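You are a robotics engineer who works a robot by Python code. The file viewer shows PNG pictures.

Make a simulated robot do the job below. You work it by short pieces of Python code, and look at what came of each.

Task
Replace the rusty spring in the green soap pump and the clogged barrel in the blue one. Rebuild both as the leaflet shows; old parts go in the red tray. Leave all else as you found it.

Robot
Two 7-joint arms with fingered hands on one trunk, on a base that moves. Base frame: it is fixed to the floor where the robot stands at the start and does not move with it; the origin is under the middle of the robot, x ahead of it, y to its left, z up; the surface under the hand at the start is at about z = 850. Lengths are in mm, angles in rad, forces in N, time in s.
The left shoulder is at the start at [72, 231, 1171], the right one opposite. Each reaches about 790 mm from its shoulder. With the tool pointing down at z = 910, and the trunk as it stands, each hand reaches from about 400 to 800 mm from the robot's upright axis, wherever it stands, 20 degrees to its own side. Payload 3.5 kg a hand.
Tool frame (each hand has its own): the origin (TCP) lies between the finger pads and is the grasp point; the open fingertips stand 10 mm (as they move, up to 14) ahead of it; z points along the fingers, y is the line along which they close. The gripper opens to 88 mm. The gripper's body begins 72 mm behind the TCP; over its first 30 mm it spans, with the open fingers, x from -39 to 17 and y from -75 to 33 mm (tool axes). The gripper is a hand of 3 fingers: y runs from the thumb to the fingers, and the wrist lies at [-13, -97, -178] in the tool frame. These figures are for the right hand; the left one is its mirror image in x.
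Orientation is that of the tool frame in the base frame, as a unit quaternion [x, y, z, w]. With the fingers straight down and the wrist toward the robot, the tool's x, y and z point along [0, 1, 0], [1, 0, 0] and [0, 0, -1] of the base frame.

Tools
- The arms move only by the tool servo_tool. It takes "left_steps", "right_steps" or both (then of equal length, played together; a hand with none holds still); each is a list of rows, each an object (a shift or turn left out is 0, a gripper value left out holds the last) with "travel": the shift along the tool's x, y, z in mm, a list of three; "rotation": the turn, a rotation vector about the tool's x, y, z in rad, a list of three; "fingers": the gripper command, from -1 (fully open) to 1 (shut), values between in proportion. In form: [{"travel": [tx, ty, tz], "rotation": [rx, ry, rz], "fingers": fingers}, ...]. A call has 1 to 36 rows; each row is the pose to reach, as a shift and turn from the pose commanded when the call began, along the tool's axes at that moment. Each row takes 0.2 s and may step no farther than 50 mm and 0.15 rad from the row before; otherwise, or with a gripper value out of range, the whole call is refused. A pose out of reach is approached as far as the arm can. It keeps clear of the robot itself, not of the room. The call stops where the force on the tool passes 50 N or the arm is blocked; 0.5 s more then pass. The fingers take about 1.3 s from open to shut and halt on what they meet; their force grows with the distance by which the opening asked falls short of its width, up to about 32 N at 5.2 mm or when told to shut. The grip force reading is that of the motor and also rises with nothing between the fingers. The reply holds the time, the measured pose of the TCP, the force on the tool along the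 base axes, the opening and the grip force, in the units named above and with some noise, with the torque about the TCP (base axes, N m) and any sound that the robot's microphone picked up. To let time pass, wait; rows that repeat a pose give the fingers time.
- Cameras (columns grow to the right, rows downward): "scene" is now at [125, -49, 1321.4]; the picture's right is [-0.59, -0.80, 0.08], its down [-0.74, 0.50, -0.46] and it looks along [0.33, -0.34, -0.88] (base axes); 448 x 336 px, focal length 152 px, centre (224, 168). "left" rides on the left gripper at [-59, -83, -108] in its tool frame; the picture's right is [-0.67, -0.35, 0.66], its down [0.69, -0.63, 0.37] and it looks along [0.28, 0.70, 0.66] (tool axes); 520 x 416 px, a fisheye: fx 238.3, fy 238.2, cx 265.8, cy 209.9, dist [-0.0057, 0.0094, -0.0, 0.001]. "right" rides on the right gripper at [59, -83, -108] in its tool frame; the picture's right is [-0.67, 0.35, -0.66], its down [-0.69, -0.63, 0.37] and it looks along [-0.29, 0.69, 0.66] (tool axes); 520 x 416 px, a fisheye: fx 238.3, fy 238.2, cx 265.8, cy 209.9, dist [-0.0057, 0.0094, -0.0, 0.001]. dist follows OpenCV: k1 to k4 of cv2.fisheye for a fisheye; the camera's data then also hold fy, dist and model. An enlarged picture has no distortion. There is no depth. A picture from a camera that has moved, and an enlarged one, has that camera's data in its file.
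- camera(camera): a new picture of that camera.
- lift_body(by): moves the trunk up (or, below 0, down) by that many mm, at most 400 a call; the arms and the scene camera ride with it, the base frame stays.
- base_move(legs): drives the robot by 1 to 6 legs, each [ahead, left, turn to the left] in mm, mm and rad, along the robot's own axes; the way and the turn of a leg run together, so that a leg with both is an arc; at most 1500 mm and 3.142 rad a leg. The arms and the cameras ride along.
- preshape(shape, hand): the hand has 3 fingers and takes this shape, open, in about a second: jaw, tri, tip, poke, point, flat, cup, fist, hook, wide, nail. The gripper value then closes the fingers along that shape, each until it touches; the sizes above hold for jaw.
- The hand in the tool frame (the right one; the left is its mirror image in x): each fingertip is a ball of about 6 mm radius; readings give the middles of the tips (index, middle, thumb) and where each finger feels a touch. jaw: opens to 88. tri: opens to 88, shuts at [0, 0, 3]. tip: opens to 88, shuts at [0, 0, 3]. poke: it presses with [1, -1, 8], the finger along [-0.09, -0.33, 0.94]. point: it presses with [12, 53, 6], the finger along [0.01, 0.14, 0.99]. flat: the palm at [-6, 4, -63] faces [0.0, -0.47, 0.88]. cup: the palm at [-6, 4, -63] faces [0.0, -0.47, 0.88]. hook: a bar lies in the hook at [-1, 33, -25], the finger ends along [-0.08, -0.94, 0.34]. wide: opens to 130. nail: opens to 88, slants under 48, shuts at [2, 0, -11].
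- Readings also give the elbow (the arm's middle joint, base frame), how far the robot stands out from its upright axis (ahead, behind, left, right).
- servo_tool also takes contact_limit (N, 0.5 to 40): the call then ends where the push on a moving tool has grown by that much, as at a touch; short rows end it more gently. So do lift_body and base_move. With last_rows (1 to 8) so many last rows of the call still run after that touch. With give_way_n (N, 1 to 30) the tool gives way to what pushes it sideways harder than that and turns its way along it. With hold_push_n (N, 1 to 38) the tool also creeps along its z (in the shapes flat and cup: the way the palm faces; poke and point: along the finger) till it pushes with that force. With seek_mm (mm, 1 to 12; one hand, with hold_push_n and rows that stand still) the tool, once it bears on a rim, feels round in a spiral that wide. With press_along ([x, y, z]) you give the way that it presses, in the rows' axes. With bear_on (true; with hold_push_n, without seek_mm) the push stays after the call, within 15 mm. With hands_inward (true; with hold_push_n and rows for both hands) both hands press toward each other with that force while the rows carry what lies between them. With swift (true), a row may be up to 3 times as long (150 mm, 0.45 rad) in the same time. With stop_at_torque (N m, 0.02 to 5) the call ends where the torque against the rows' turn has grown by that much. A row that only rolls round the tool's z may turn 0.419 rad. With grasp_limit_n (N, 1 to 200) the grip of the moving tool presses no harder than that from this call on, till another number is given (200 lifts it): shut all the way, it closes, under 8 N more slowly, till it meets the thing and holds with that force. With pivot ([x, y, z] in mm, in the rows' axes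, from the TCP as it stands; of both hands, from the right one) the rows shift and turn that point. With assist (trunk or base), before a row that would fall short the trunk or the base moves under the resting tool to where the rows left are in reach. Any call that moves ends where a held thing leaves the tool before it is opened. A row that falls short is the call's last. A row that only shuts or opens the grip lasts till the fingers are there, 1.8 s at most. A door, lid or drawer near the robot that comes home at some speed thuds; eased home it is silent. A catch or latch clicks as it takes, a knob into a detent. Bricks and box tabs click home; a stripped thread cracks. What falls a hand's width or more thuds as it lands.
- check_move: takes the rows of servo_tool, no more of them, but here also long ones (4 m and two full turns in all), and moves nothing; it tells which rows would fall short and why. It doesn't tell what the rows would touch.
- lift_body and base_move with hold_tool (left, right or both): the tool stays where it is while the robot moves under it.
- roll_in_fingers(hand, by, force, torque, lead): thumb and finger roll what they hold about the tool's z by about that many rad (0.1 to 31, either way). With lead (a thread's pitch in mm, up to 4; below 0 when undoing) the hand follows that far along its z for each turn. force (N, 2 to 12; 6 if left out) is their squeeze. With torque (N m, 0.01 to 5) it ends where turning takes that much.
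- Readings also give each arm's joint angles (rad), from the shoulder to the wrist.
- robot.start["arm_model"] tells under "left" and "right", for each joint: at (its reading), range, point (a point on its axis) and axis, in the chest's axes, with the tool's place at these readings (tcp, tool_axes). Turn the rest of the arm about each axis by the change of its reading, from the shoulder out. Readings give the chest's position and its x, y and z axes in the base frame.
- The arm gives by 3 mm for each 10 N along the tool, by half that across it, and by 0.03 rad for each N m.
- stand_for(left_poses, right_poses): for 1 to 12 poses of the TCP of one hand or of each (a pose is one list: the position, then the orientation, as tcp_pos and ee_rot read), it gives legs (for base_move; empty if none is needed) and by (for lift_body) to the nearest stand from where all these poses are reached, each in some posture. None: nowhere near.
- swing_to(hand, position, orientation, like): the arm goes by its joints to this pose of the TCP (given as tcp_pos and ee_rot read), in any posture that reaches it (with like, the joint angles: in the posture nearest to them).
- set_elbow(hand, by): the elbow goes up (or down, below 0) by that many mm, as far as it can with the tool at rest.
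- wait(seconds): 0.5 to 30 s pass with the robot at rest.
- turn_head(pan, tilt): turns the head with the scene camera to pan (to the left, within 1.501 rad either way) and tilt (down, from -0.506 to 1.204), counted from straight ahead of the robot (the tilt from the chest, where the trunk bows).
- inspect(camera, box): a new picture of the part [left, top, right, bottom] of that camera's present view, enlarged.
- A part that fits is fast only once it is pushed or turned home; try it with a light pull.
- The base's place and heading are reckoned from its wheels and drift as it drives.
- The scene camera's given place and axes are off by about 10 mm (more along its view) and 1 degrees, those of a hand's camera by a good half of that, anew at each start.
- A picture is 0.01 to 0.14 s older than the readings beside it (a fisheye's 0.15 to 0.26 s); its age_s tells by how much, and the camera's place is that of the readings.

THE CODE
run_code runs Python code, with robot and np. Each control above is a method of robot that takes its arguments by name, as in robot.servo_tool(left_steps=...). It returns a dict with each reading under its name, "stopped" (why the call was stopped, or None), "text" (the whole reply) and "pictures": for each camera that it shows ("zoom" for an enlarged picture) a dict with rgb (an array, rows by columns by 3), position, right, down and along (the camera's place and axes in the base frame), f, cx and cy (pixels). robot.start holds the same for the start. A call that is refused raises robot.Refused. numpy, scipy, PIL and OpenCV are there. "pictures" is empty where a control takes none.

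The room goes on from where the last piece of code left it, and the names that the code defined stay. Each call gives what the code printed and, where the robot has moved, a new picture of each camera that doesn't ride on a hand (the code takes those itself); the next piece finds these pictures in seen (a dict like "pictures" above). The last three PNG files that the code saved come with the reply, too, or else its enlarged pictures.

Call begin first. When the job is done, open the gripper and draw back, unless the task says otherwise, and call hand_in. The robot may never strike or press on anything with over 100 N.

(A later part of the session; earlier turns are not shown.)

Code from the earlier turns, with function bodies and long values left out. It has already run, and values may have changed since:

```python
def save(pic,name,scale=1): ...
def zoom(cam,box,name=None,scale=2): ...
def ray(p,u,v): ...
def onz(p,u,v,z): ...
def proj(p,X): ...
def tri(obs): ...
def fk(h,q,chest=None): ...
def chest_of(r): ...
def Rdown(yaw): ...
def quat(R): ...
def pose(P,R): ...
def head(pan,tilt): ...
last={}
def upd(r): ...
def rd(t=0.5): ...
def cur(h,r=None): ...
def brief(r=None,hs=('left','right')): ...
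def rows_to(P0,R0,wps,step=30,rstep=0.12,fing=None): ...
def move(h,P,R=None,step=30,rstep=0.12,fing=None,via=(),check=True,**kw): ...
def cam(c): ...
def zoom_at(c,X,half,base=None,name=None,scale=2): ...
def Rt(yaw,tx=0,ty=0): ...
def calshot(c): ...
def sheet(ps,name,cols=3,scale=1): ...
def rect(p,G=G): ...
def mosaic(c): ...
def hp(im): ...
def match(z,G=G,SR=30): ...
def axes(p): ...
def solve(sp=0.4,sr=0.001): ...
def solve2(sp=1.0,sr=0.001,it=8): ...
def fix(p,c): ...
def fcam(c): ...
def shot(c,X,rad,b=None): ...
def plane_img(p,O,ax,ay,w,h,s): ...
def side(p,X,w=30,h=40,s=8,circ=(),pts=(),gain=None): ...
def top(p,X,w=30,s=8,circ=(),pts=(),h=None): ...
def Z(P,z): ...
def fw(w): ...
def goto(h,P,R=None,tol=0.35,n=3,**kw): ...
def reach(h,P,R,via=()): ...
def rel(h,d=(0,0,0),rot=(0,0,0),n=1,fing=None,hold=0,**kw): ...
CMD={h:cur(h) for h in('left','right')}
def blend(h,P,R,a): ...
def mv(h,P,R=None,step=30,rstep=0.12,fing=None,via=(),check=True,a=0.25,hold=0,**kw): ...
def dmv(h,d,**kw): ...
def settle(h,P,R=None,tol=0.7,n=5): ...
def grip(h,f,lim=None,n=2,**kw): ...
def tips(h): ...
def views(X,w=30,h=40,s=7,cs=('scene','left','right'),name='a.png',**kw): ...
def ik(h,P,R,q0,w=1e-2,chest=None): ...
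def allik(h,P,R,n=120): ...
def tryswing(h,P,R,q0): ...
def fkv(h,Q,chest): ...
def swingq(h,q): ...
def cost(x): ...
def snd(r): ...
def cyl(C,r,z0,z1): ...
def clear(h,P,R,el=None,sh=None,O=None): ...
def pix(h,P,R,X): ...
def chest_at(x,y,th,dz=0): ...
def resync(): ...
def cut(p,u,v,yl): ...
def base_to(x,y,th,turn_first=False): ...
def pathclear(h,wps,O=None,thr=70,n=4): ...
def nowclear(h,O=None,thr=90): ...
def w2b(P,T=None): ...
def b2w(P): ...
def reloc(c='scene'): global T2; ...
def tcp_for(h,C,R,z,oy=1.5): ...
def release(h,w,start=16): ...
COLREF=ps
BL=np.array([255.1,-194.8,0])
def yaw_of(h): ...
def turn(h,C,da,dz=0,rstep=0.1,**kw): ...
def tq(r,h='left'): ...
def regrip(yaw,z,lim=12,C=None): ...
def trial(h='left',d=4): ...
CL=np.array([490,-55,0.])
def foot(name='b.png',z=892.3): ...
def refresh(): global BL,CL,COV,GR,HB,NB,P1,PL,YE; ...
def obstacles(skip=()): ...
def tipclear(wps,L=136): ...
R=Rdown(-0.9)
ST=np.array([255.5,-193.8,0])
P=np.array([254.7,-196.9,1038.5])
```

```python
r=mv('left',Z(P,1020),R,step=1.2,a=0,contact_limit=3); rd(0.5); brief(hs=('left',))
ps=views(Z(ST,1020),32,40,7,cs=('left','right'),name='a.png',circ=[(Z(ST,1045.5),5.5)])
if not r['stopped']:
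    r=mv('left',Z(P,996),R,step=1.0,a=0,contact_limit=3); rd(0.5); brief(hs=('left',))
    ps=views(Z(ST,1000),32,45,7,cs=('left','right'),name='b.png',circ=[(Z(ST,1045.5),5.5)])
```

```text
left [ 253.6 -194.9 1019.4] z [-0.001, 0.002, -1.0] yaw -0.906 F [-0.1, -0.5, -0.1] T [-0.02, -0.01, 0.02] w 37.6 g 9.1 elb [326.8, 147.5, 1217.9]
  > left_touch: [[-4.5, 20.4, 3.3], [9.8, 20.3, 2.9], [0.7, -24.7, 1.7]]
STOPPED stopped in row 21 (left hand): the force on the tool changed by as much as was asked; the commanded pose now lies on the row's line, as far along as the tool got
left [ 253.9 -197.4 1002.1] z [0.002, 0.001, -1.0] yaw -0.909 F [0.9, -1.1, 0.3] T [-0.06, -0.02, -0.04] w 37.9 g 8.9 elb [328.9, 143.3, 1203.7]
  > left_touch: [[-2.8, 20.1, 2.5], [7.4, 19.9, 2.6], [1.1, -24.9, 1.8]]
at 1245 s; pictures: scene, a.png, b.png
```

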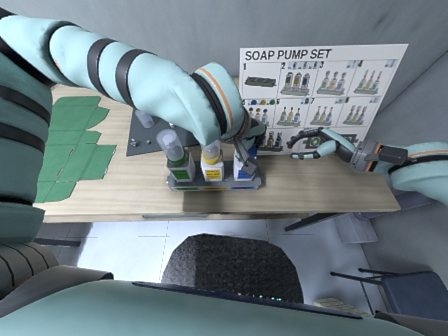

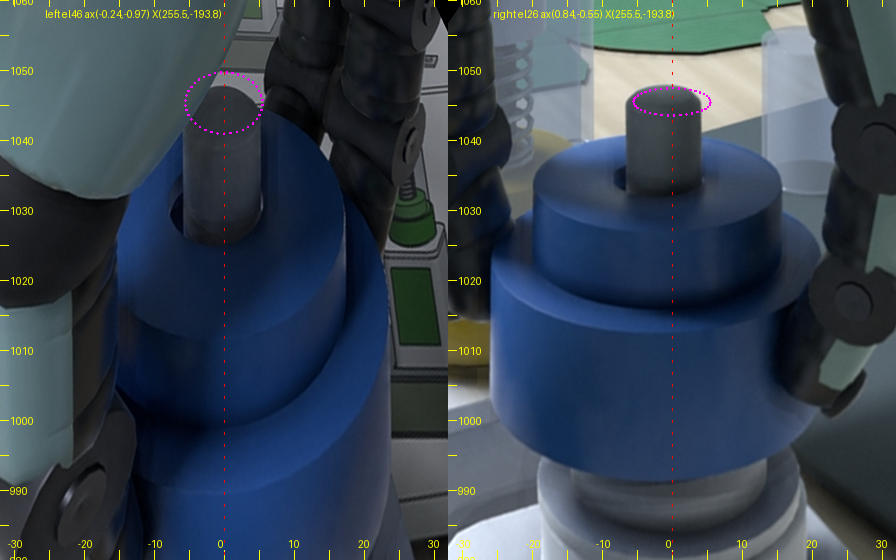

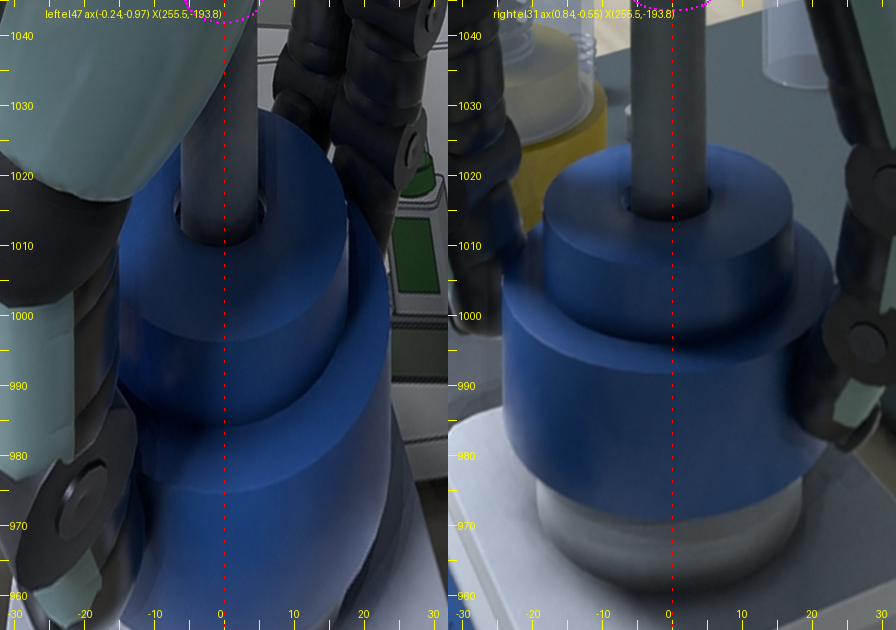

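```python
print(nowclear('left'))
print(last['text'])
```

```text
{'g': (74, 'fore'), 'y': (11, 'body'), 'b': (-11, 'body')}
time: 1245.1
left_tcp_pos: [253.9, -197.4, 1002.1]
left_ee_rot: [0.946, 0.325, 0.001, 0.0]
left_ft_force: [0.9, -1.1, 0.3]
left_mean force: [0.57, -0.68, 0.65]
left_ft_torque: [-0.06, -0.02, -0.04]
left_grip_width: 37.9
left_gripper_force: 8.9
left_shape: jaw
left_fingertips: [[-4.4, 23.6, 2.9], [8.9, 24.8, 3.5], [0.8, -28.6, 1.2]]
left_touch: [[-2.8, 20.1, 2.5], [7.4, 19.9, 2.6], [1.1, -24.9, 1.8]]
left_joint angles: [1.792, 0.824, -1.288, 2.335, 1.557, -1.536, 1.805]
left_elbow: [328.9, 143.3, 1203.7]
right_tcp_pos: [244.5, -304.6, 1001.1]
right_ee_rot: [0.648, 0.57, 0.381, -0.33]
right_ft_force: [0.7, -0.3, 0.0]
right_mean force: [0.33, -0.24, 0.4]
right_ft_torque: [0.02, -0.01, 0.01]
right_grip_width: 20.8
right_gripper_force: 0.1
right_shape: jaw
right_fingertips: [[5.4, 16.5, 2.5], [-8.7, 15.5, 2.8], [0.0, -17.2, 2.0]]
right_joint angles: [0.421, 1.391, -0.38, 2.457, 1.314, -0.524, 1.564]
right_elbow: [-93.5, -633.5, 1073.6]
trunk travel left (down, up): [-209.0, 246.0]
robot x, y, heading: [-100.1, -86.3, -0.255]
stands out: [440.0, 262.0, 393.0, 597.0]
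chest position: [-79.9, -95.7, 1130.2]
chest axes: [[0.9552, -0.2473, -0.1624], [0.2508, 0.968, 0.001], [0.157, -0.0417, 0.9867]]
head pan, tilt: [0.12, 0.902]
at 1245 s; pictures: none, as the robot has not moved
```

```python
CC=np.array([255.0,-193.8,0])
CMD['left']=(cur('left')[0],Rdown(-0.905))
r=turn('left',CC,0.55+0.905,0.3,rstep=0.1); rd(0.5); tq(last)
a=shot('right',Z(BL,990),55)
P=tcp_for('left',CC,CMD['left'][1],1002,oy=1); print(P,CMD['left'][0])
r=turn('left',CC,-1.25,0,rstep=0.07,hold_push_n=4); print(r['text'].split('\n')[0:2]); tq(r); rd(0.5); tq(last)
b=shot('right',Z(BL,990),55)
sheet([side(p,Z(BL,990),40,40,7) for p in (a,b,COLREF[2])],'a.png',3)
```

```text
[ 260.1 -197.1 1003.3] yaw 0.549 F [5.1, -8.4, 2.8] T [0.01, 0.0, -0.22] w 31.1 g 8.7 []
[ 256.38 -194.13 1002.  ] [ 258.45 -195.31 1002.4 ]
['time: 1253.1', 'left_tcp_pos: [253.0, -199.3, 1001.3]']
[ 253.  -199.3 1001.3] yaw -0.695 F [-7.9, -10.4, 1.9] T [-0.01, 0.01, 0.06] w 31.0 g 8.6 []
[ 253.1 -199.4 1001.3] yaw -0.697 F [-6.9, -10.9, 2.4] T [-0.03, 0.02, 0.08] w 31.1 g 8.7 []
at 1254 s; pictures: scene, a.png
```

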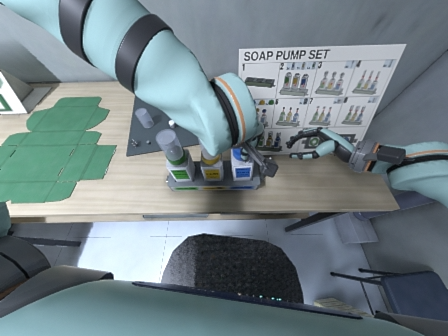

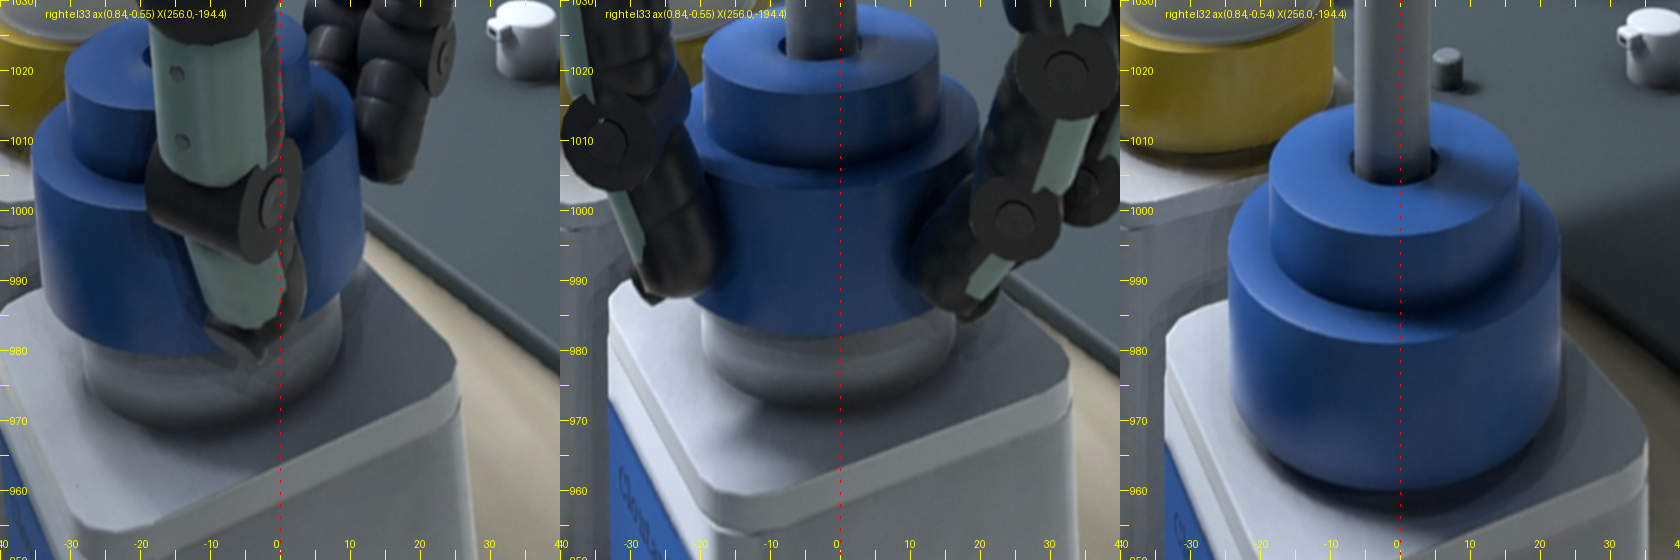

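```python
brief(hs=('left',)); print([l for l in last['text'].split('\n') if 'left_fingertips' in l])
ps=views(Z(BL,945),70,110,3.5,name='a.png',circ=[(Z(BL,1016.5),18),(Z(BL,1045.5),5.5)])
sheet([fcam('left'),fcam('right')],'b.png',2,scale=1.6)
```

```text
left [ 253.1 -199.4 1001.3] z [0.004, 0.002, -1.0] yaw -0.697 F [-6.9, -10.9, 2.4] T [-0.03, 0.02, 0.08] w 31.1 g 8.7 elb [277.9, 105.8, 1330.1]
  > left_touch: [[-0.7, 14.4, 2.4], [9.2, 18.5, 2.6], [-2.2, -19.5, 2.3]]
['left_fingertips: [[-5.1, 15.3, 1.9], [8.2, 22.0, 2.6], [-4.8, -22.5, 1.9]]']
at 1254 s; pictures: a.png, b.png
```

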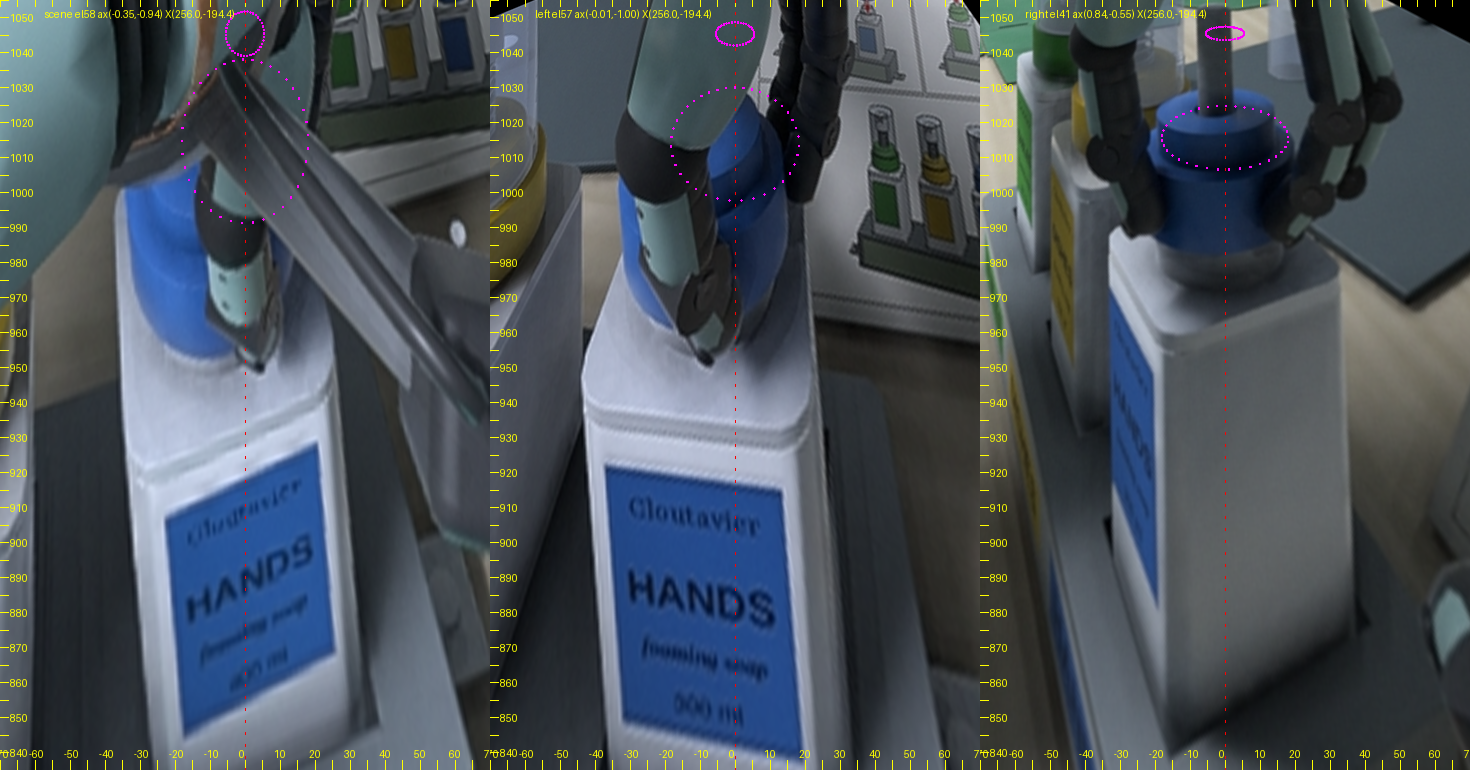

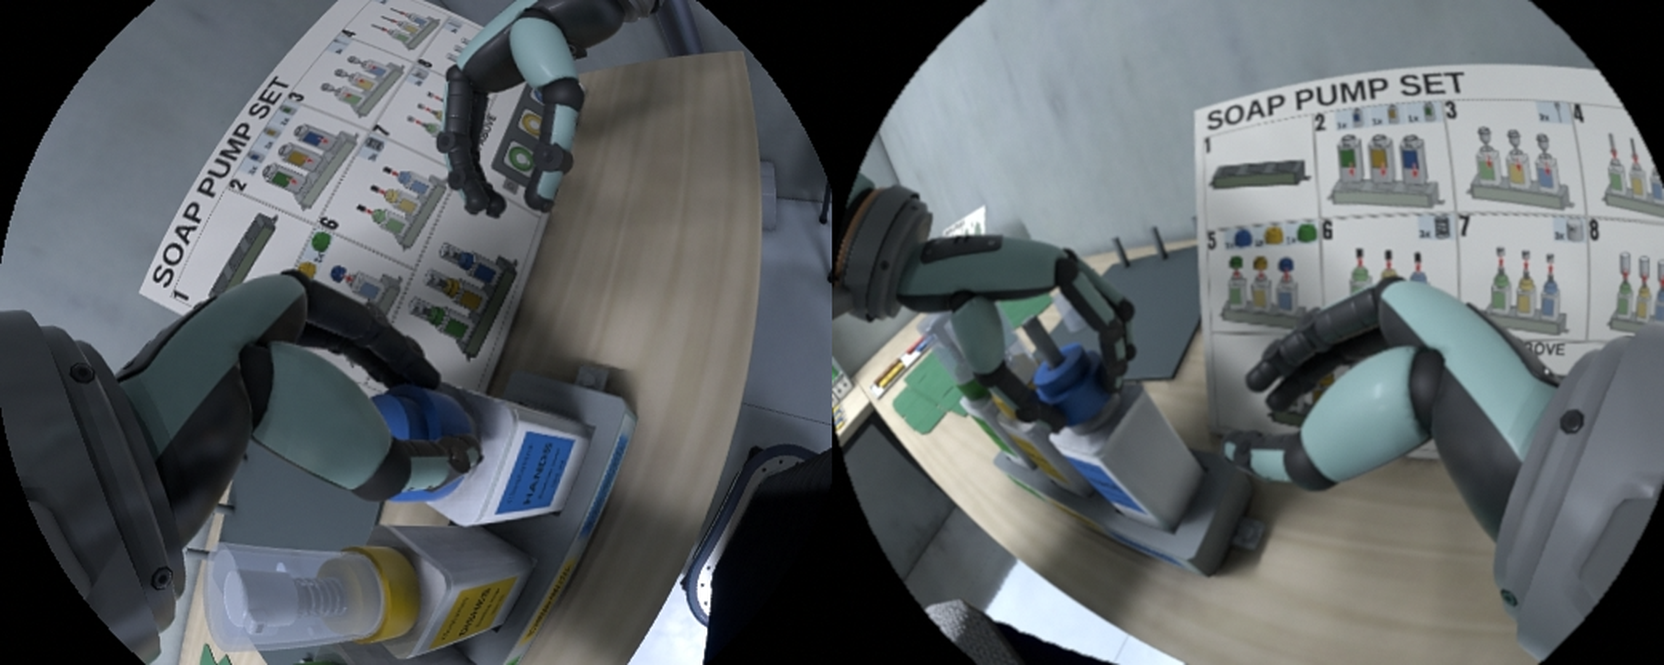

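```python
ws=list(np.arange(26,50,1.5))+[52,56,60,64,64]
r=upd(robot.servo_tool(left_steps=[{'fingers':fw(x)} for x in ws])); print(snd(r)); rd(0.8)
CMD['left']=(cur('left')[0],CMD['left'][1]); brief(hs=('left',))
ps=views(Z(BL,945),70,110,3.5,name='a.png',circ=[(Z(BL,1016.5),18),(Z(BL,1045.5),5.5)])
b=shot('right',Z(BL,990),55)
sheet([side(p,Z(BL,990),40,40,7) for p in (b,COLREF[2])],'b.png',2)
```

```text
[]
left [ 253.2 -198.5 1001.2] z [0.004, 0.002, -1.0] yaw -0.697 F [0.6, 0.5, 0.4] T [0.01, 0.02, 0.05] w 64.2 g 0.0 elb [275.5, 99.1, 1329.5]
at 1260 s; pictures: scene, a.png, b.png
```

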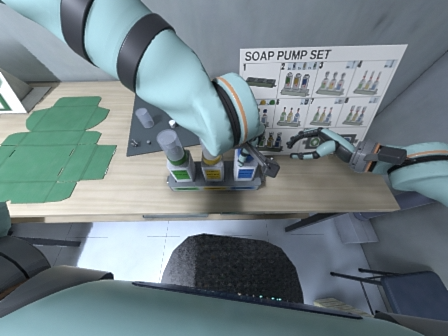

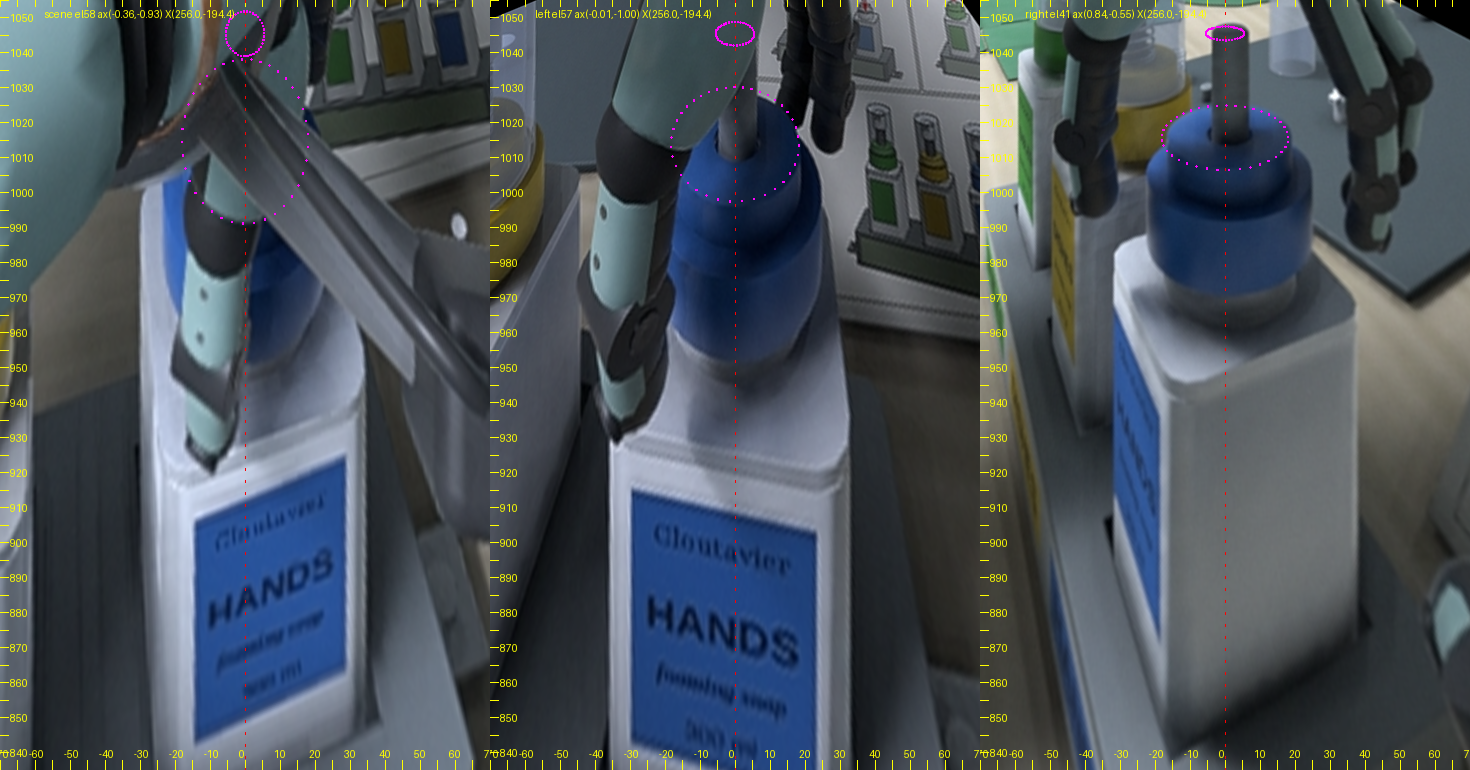

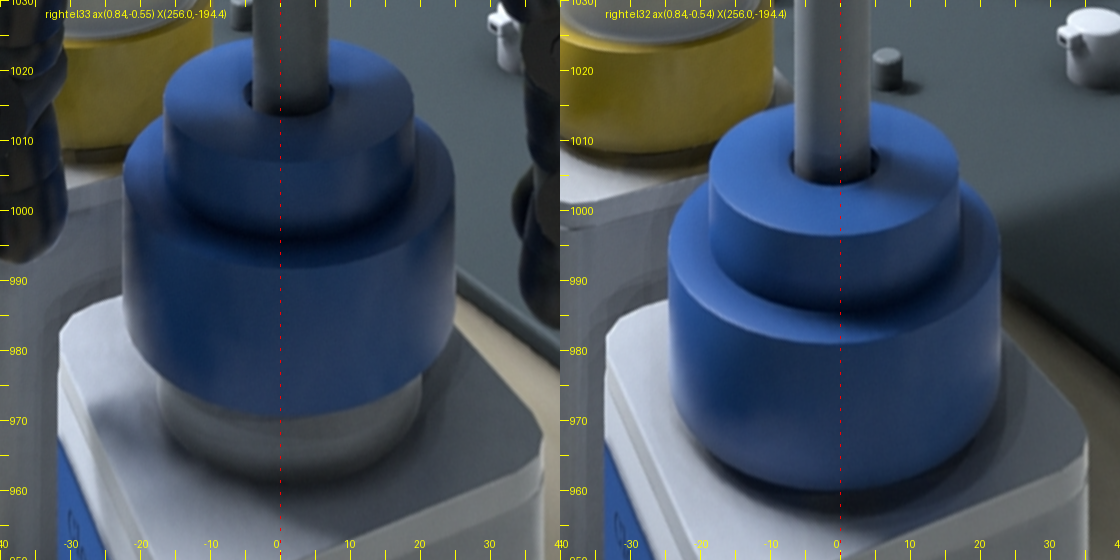

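```python
CC=np.array([256.6,-195.1,0])
Rr=Rdown(-0.697); CMD['left']=(cur('left')[0],Rr)
mv('left',tcp_for('left',CC,Rr,1002,oy=1.0),Rr,check=False,a=0)
turn('left',CC,0.55+0.697,0,rstep=0.14)
Rr=Rdown(0.55); P=tcp_for('left',CC,Rr,1002,oy=1.0); print(settle('left',P,Rr))
r=grip('left',1,lim=12); rd(0.5); brief(hs=('left',)); print(last['left_fingertips'])
for k in range(3):
    r=turn('left',CC,-0.4,0,rstep=0.07,hold_push_n=3); tq(r); print(r['left_touch'],r['stopped'])
    if np.hypot(*r['left_ft_force'][:2])>5: break
b=shot('right',Z(BL,990),55)
sheet([side(p,Z(BL,990),40,40,7) for p in (b,COLREF[2])],'b.png',2)
```

```text
[ 0.02 -0.27  0.8 ]
left [ 258.  -195.7 1002.6] z [0.006, -0.006, -1.0] yaw 0.551 F [-0.2, 0.9, -0.6] T [-0.01, 0.02, 0.0] w 38.6 g 12.0 elb [181.6, -22.9, 1379.8]
  > left_touch: [[-3.2, 21.2, 3.0], [9.3, 21.1, 4.3], [0.7, -24.1, 2.1]]
[[-5.1, 25.5, 2.2], [10.7, 24.0, 3.7], [-1.6, -27.8, 3.1]]
[ 258.8 -196.5 1001.4] yaw 0.147 F [0.7, -0.1, 2.3] T [-0.06, -0.01, 0.02] w 37.9 g 12.2 []
[[-4.9, 20.7, 2.7], [8.7, 20.0, 2.5], [1.7, -23.7, 2.4]] None
[ 255.9 -196.8 1000.7] yaw -0.254 F [0.1, -0.7, 3.5] T [-0.02, 0.01, 0.01] w 38.0 g 12.1 []
[[-4.4, 21.6, 2.9], [8.6, 19.7, 3.8], [1.1, -23.6, 1.5]] None
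[ 256.8 -197.2 1001.3] yaw -0.649 F [0.7, -1.0, 2.9] T [0.0, 0.0, 0.05] w 38.0 g 11.3 []
[[-4.9, 20.8, 3.2], [7.1, 20.2, 3.3], [1.3, -24.4, 2.5]] None
at 1274 s; pictures: scene, b.png
```

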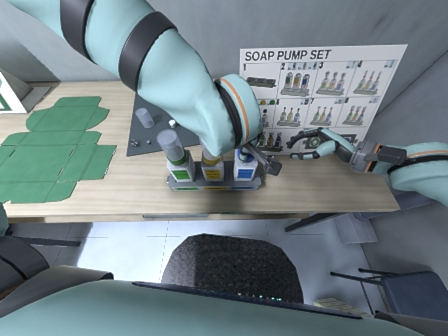

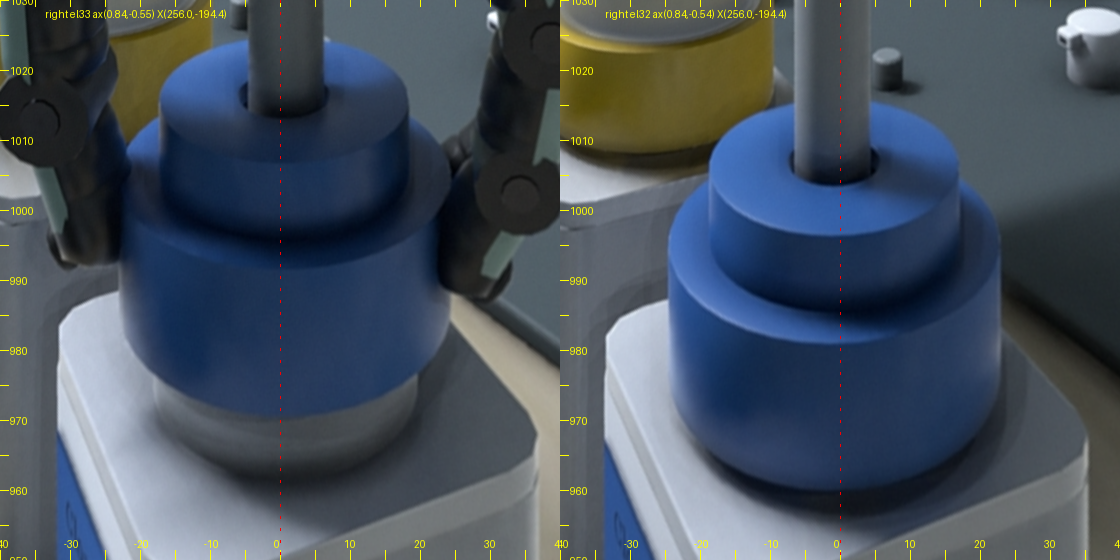

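```python
def stroke(z,lim=12,tl=0.15,da=-1.25):
    release('left',64,42)
    Rr=Rdown(yaw_of('left')); CMD['left']=(CMD['left'][0],Rr)
    mv('left',tcp_for('left',CC,Rr,z,oy=1.0),Rr,check=False,a=0)
    pic=shot('right',Z(BL,990),55)
    turn('left',CC,0.55-yaw_of('left'),0,rstep=0.14)
    Rr=Rdown(0.55); P=tcp_for('left',CC,Rr,z,oy=1.0); e=settle('left',P,Rr,tol=0.9,n=3)
    r=grip('left',1,lim=lim); z0=cur('left')[0][2]
    r=turn('left',CC,da,0,rstep=0.07,hold_push_n=3,stop_at_torque=tl); print('z0',z0,end=' '); tq(r)
    return r,pic
SP=[]
for k in range(3):
    r,p=stroke(1001); SP.append(p)
    if r['stopped'] or np.hypot(*r['left_ft_force'][:2])>5: print(r['stopped']); break
SP.append(shot('right',Z(BL,990),55))
sheet([side(p,Z(BL,990),32,40,7) for p in SP[-4:]],'b.png',4)
```

```text
z0 1000.4 [ 256.  -197.2  998.1] yaw -0.702 F [-0.2, -0.5, 3.1] T [0.0, 0.01, 0.07] w 38.5 g 12.1 []
z0 1002.2 [ 257.  -198.  1002.7] yaw -0.700 F [-1.5, -0.4, 2.3] T [-0.02, 0.06, 0.06] w 38.4 g 11.8 []
z0 1001.0 [ 255.9 -196.8  998.6] yaw -0.695 F [-0.4, -0.8, 4.8] T [-0.01, 0.0, 0.01] w 39.3 g 11.7 []
at 1314 s; pictures: scene, b.png
```

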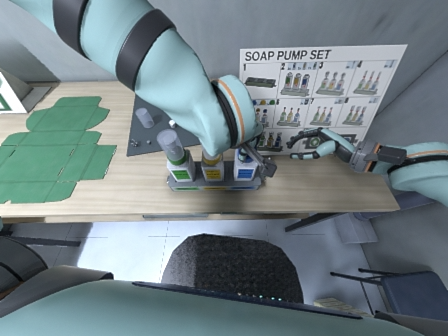

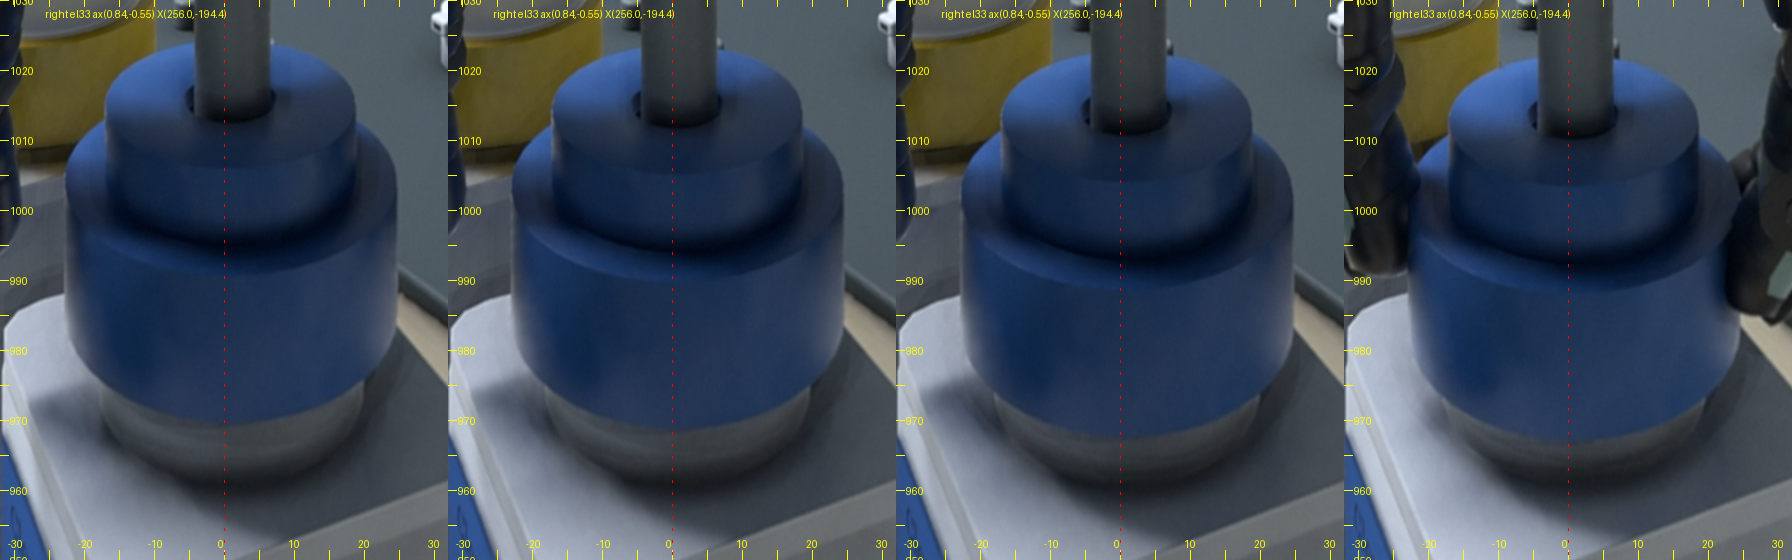

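```python
for k in range(6):
    r,p=stroke(998.3-0.8*k); SP.append(p)
    if r['stopped'] or np.hypot(*r['left_ft_force'][:2])>5: print(r['stopped']); break
SP.append(shot('right',Z(BL,990),55))
sheet([side(p,Z(BL,990),32,40,7) for p in SP[-3:]+[COLREF[2]]],'b.png',4)
```

```text
z0 997.0 [ 257.1 -197.2  996.3] yaw -0.697 F [-0.3, -0.6, 2.3] T [-0.02, 0.01, 0.05] w 38.9 g 12.0 []
z0 996.3 [ 255.7 -196.7  994.9] yaw -0.702 F [-0.1, 0.0, 2.8] T [0.0, 0.0, 0.05] w 38.3 g 12.0 []
z0 996.9 [ 256.9 -196.   996.3] yaw -0.700 F [1.3, -0.3, 4.4] T [0.0, -0.03, 0.05] w 37.0 g 12.2 []
z0 994.6 [ 256.8 -195.4  993.5] yaw -0.702 F [-0.9, -0.7, 1.8] T [-0.03, -0.02, 0.07] w 38.5 g 12.0 []
z0 993.9 [ 255.8 -195.   992.7] yaw -0.695 F [-0.8, -1.7, 3.4] T [0.02, -0.03, 0.05] w 39.0 g 11.8 []
z0 993.7 [ 257.9 -195.8  992.3] yaw -0.700 F [0.3, -2.0, 4.3] T [-0.01, -0.02, 0.04] w 38.9 g 12.2 []
at 1395 s; pictures: scene, b.png
```

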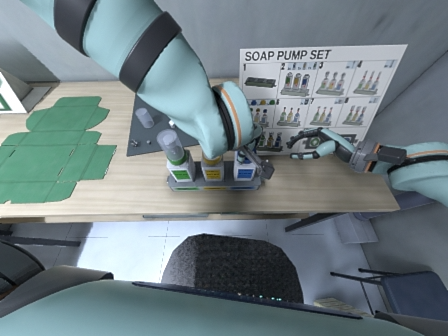

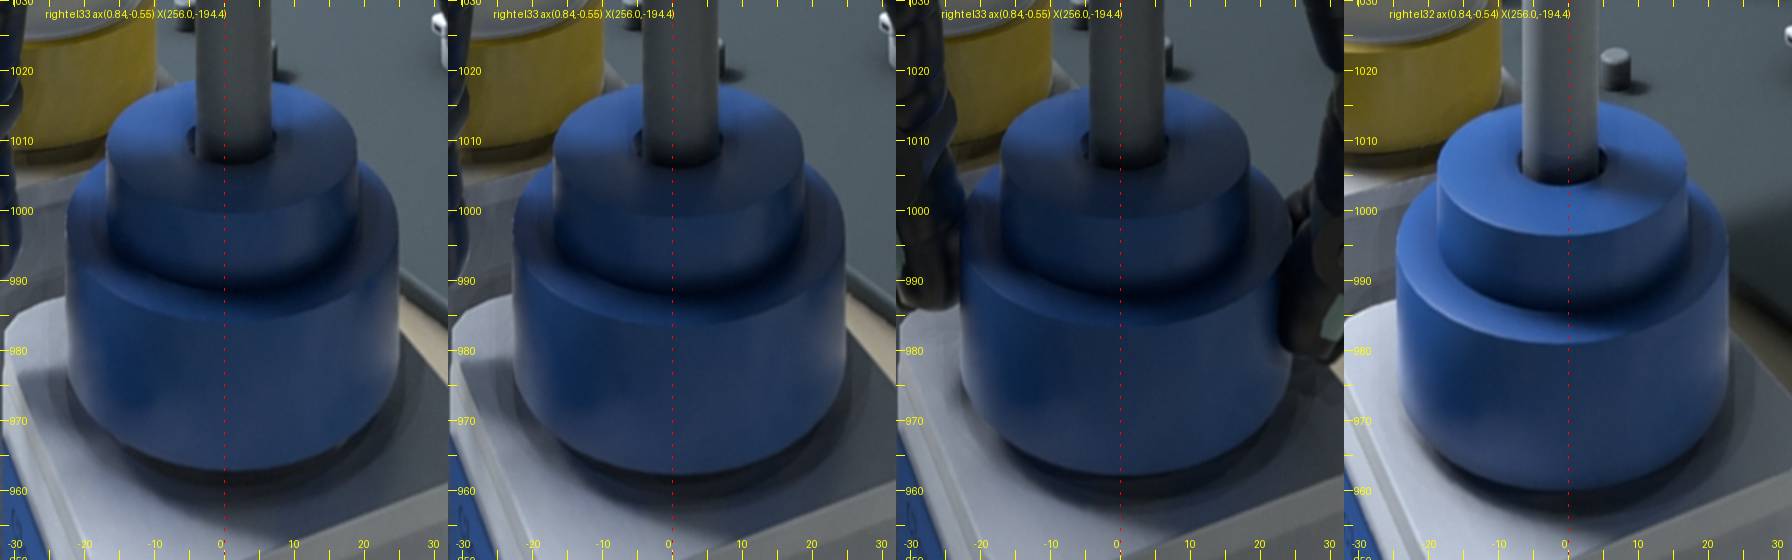

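```python
for k in range(4):
    r,p=stroke(max(992.3,993.5-0.8*k),lim=14,tl=0.12); SP.append(p)
    if r['stopped'] or np.hypot(*r['left_ft_force'][:2])>5: print(r['stopped']); break
rd(0.6); tq(last); print(last['left_touch'])
SP.append(shot('right',Z(BL,990),55))
sheet([side(p,Z(BL,990),32,40,7) for p in SP[-3:]+[COLREF[2]]],'b.png',4)
```

```text
z0 992.6 [ 255.6 -195.4  990.5] yaw -0.704 F [-1.0, -0.2, 4.1] T [-0.01, -0.05, 0.01] w 38.6 g 14.2 []
STOPPED stopped in row 11 (left hand): the torque grew by the amount asked; the commanded pose is now the measured one
z0 992.6 [ 257.  -195.2  992.5] yaw -0.134 F [0.4, -1.5, 1.6] T [0.0, -0.04, 0.08] w 38.5 g 14.4 []
stopped in row 11 (left hand): the torque grew by the amount asked; the commanded pose is now the measured one
[ 256.9 -195.3  992.6] yaw -0.132 F [0.8, -0.6, 2.0] T [0.01, -0.04, 0.17] w 38.1 g 13.9 []
[[-4.6, 21.8, 3.3], [8.1, 20.5, 3.2], [0.8, -23.9, 1.8]]
at 1420 s; pictures: scene, b.png
```

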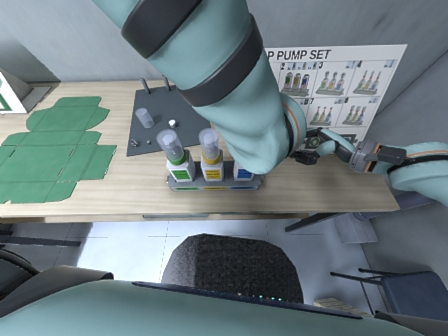

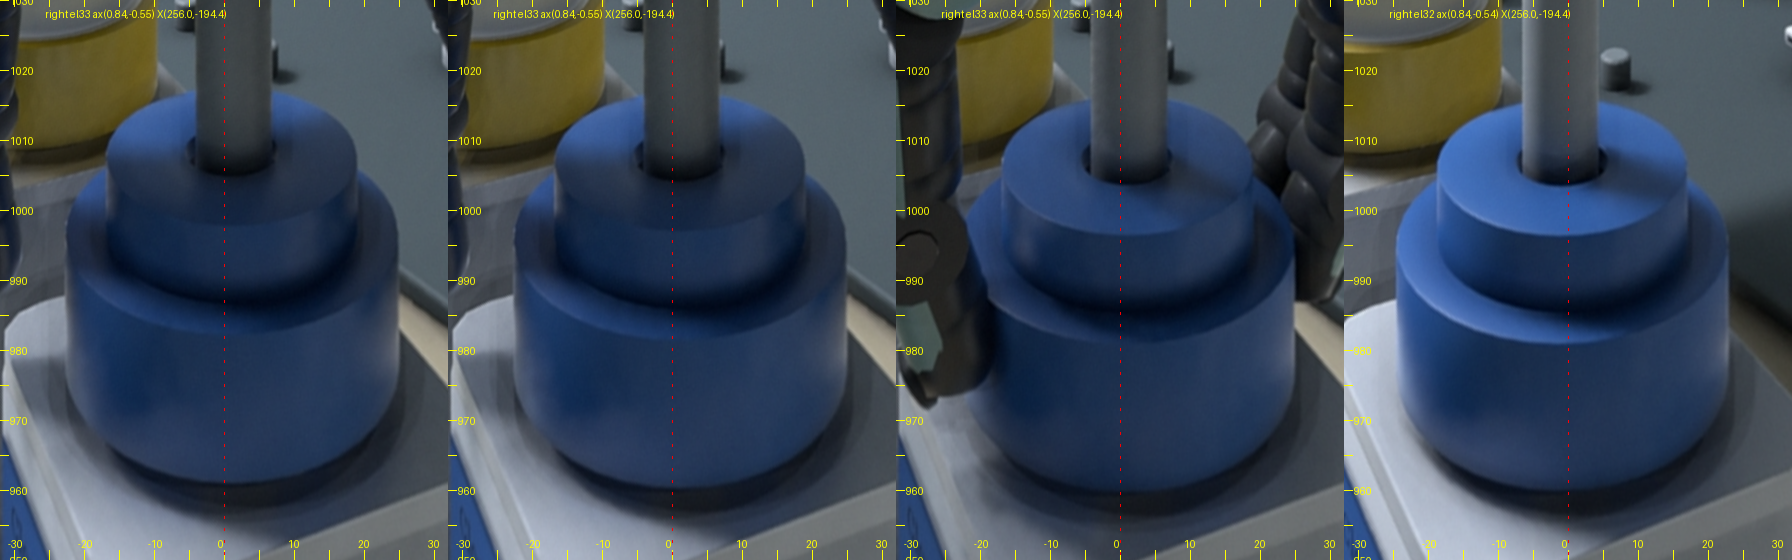

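```python
r=grip('left',1,lim=22)
CMD['left']=(cur('left')[0],Rdown(np.arctan2(cur('left')[1][1,1],cur('left')[1][0,1])))
def tz(n=3):
    return np.mean([rd(0.5)['left_ft_torque'][2] for _ in range(n)])
print('start',tz())
for k in range(11):
    r=turn('left',CC,-0.045,0,rstep=0.025,check=False); t=tz(2); print('%.3f'%t,end=' '); tq(last)
    if t>0.33 or np.hypot(*last['left_ft_force'][:2])>6 or last['left_grip_width']<35.5: break
print(last['left_touch'])
SP.append(shot('right',Z(BL,990),55))
sheet([side(p,Z(BL,990),40,40,7) for p in SP[-2:]+[COLREF[2]]],'b.png',3)
```

```text
start 0.16
0.225 [ 256.9 -195.6  992.8] yaw -0.169 F [-0.4, -0.2, -0.5] T [0.0, -0.01, 0.21] w 34.8 g 22.8 []
[[-5.5, 22.4, 2.8], [8.6, 21.0, 2.6], [0.2, -23.6, 2.0]]
at 1424 s; pictures: scene, b.png
```

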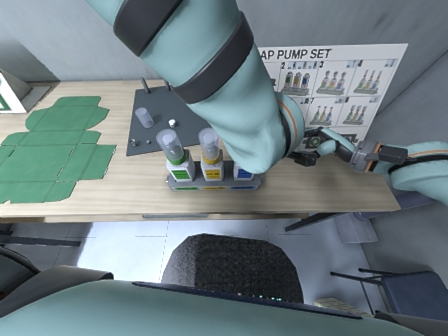

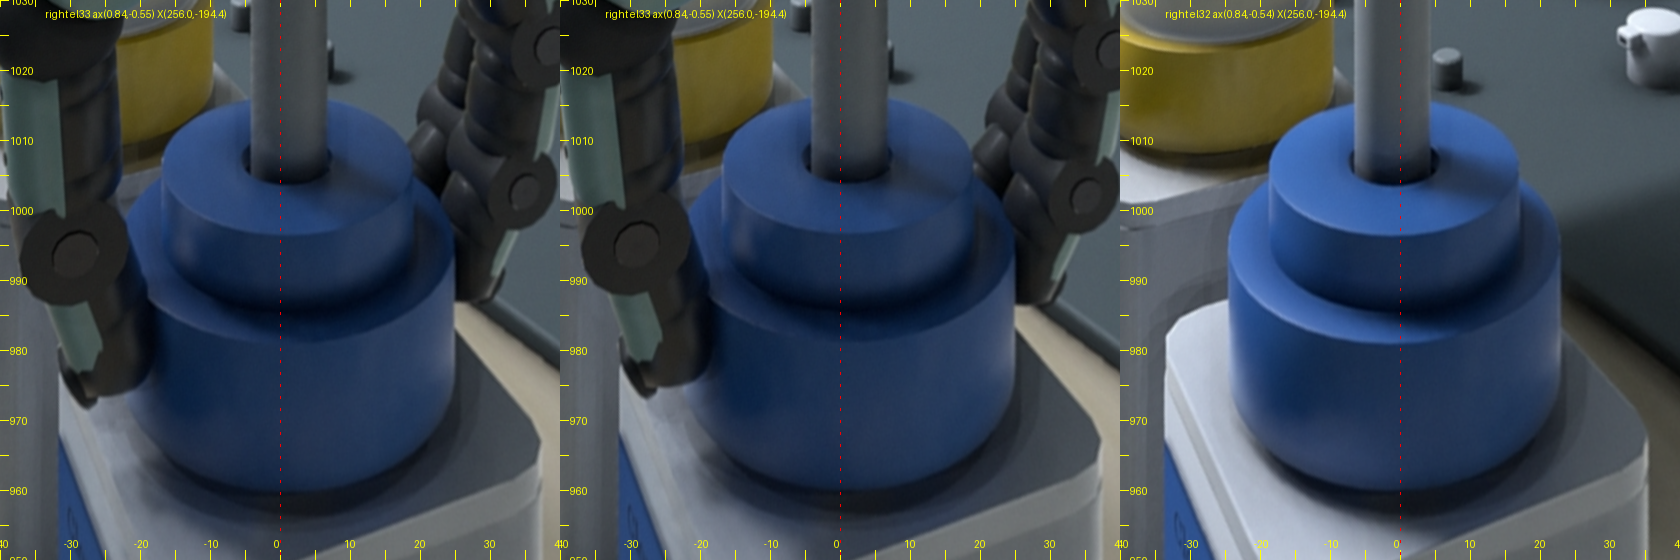

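```python
for k in range(10):
    r=turn('left',CC,-0.045,0,rstep=0.025,check=False); t=tz(2); print('%.3f'%t,end=' '); tq(last)
    if t>0.36 or np.hypot(*last['left_ft_force'][:2])>6 or last['left_grip_width']<32.5: break
print(last['left_touch'],last['left_fingertips'])
SP.append(shot('right',Z(BL,990),55))
sheet([side(p,Z(BL,990),40,40,7) for p in SP[-2:]+[COLREF[2]]],'b.png',3)
```

```text
0.210 [ 256.9 -194.7  992.7] yaw -0.215 F [0.1, -2.0, 0.6] T [-0.01, -0.01, 0.21] w 34.9 g 22.0 []
0.245 [ 257.1 -195.4  992.6] yaw -0.258 F [-1.0, -0.4, 0.9] T [-0.01, -0.03, 0.25] w 34.9 g 22.0 []
0.275 [ 256.8 -195.3  992.5] yaw -0.305 F [-1.4, -2.2, 1.4] T [-0.02, -0.04, 0.3] w 34.9 g 22.0 []
0.315 [ 257.1 -195.2  992.6] yaw -0.348 F [-0.5, -0.1, 1.4] T [0.02, 0.01, 0.31] w 34.9 g 21.8 []
0.305 [ 257.2 -195.2  992.7] yaw -0.394 F [-0.7, -0.2, 0.6] T [0.02, -0.03, 0.3] w 34.9 g 22.0 []
0.325 [ 256.8 -195.6  992.5] yaw -0.439 F [-1.6, -0.4, 0.6] T [-0.01, -0.01, 0.32] w 34.9 g 21.9 []
0.365 [ 257.  -195.2  992.4] yaw -0.477 F [-1.2, -2.4, 0.8] T [0.02, 0.01, 0.36] w 35.0 g 22.0 []
[[-4.1, 21.8, 3.4], [7.7, 20.4, 2.7], [-0.6, -24.3, 1.7]] [[-4.1, 23.3, 3.1], [8.9, 24.0, 2.6], [-1.3, -26.8, 2.5]]
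at 1436 s; pictures: scene, b.png
```

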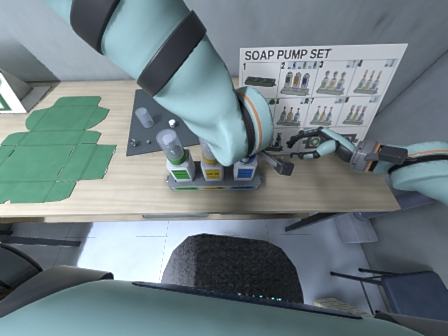

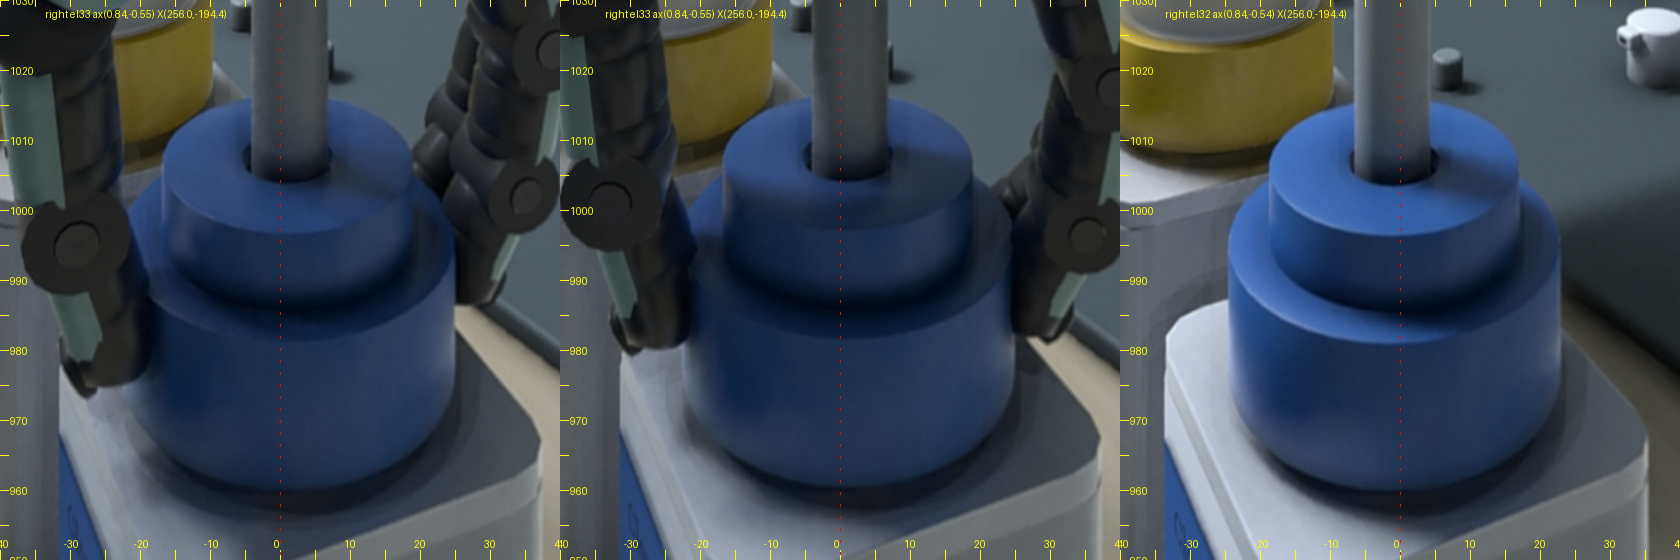

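```python
for k in range(4):
    r=turn('left',CC,-0.04,0,rstep=0.02,check=False); t=tz(3); print('%.3f'%t,end=' '); tq(last)
    if t>0.42 or np.hypot(*last['left_ft_force'][:2])>6 or last['left_grip_width']<32.5: break
print(last['left_touch'],last['left_fingertips'])
```

```text
0.383 [ 256.9 -195.3  992.2] yaw -0.521 F [-0.5, 0.7, -0.3] T [-0.04, -0.04, 0.37] w 35.1 g 22.4 []
0.407 [ 257.2 -195.   992.4] yaw -0.558 F [-0.6, 1.7, -0.3] T [0.0, -0.02, 0.37] w 35.2 g 21.7 []
0.390 [ 256.8 -196.3  992.2] yaw -0.597 F [-0.3, 2.2, 0.4] T [0.02, 0.03, 0.37] w 35.3 g 22.1 []
0.503 [ 256.5 -196.   992.5] yaw -0.637 F [1.2, 3.5, -0.9] T [-0.02, -0.06, 0.5] w 34.6 g 21.3 []
[[-4.1, 22.2, 3.7], [7.6, 18.9, 3.6], [-1.1, -23.2, 2.0]] [[-5.2, 24.1, 2.6], [9.1, 23.1, 2.8], [-1.0, -27.2, 1.6]]
at 1444 s; pictures: scene
```

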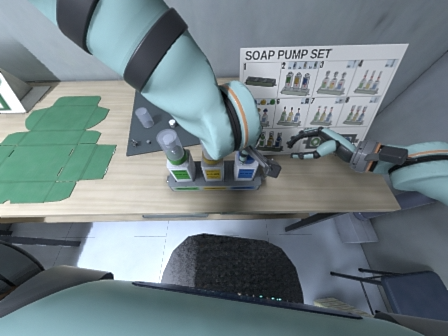

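```python
ws=list(np.linspace(38,52,6))+[58,64,64]
r=upd(robot.servo_tool(left_steps=[{'fingers':fw(x)} for x in ws])); print(snd(r)); CMD['left']=(cur('left')[0],Rdown(-0.637)); tq(r)
dmv('left',[0,0,75],step=12,a=0)
R=Rdown(-0.9)
mv('left',[310,-165,1125],R,via=[(Z(CC,1115),Rdown(-0.7))])
b=shot('right',Z(BL,990),55)
sheet([side(p,Z(BL,990),40,40,7) for p in (b,COLREF[2])],'b.png',2)
ps=views(Z(BL,950),70,110,3.5,cs=('scene','right'),name='a.png',circ=[(Z(BL,1006.5),18),(Z(BL,1045.5),5.5)])
```

```text
[]
[ 256.3 -196.4  992.3] yaw -0.653 F [0.9, 0.7, -0.3] T [-0.01, 0.0, -0.02] w 64.3 g 0.0 []
at 1450 s; pictures: scene, b.png, a.png
```

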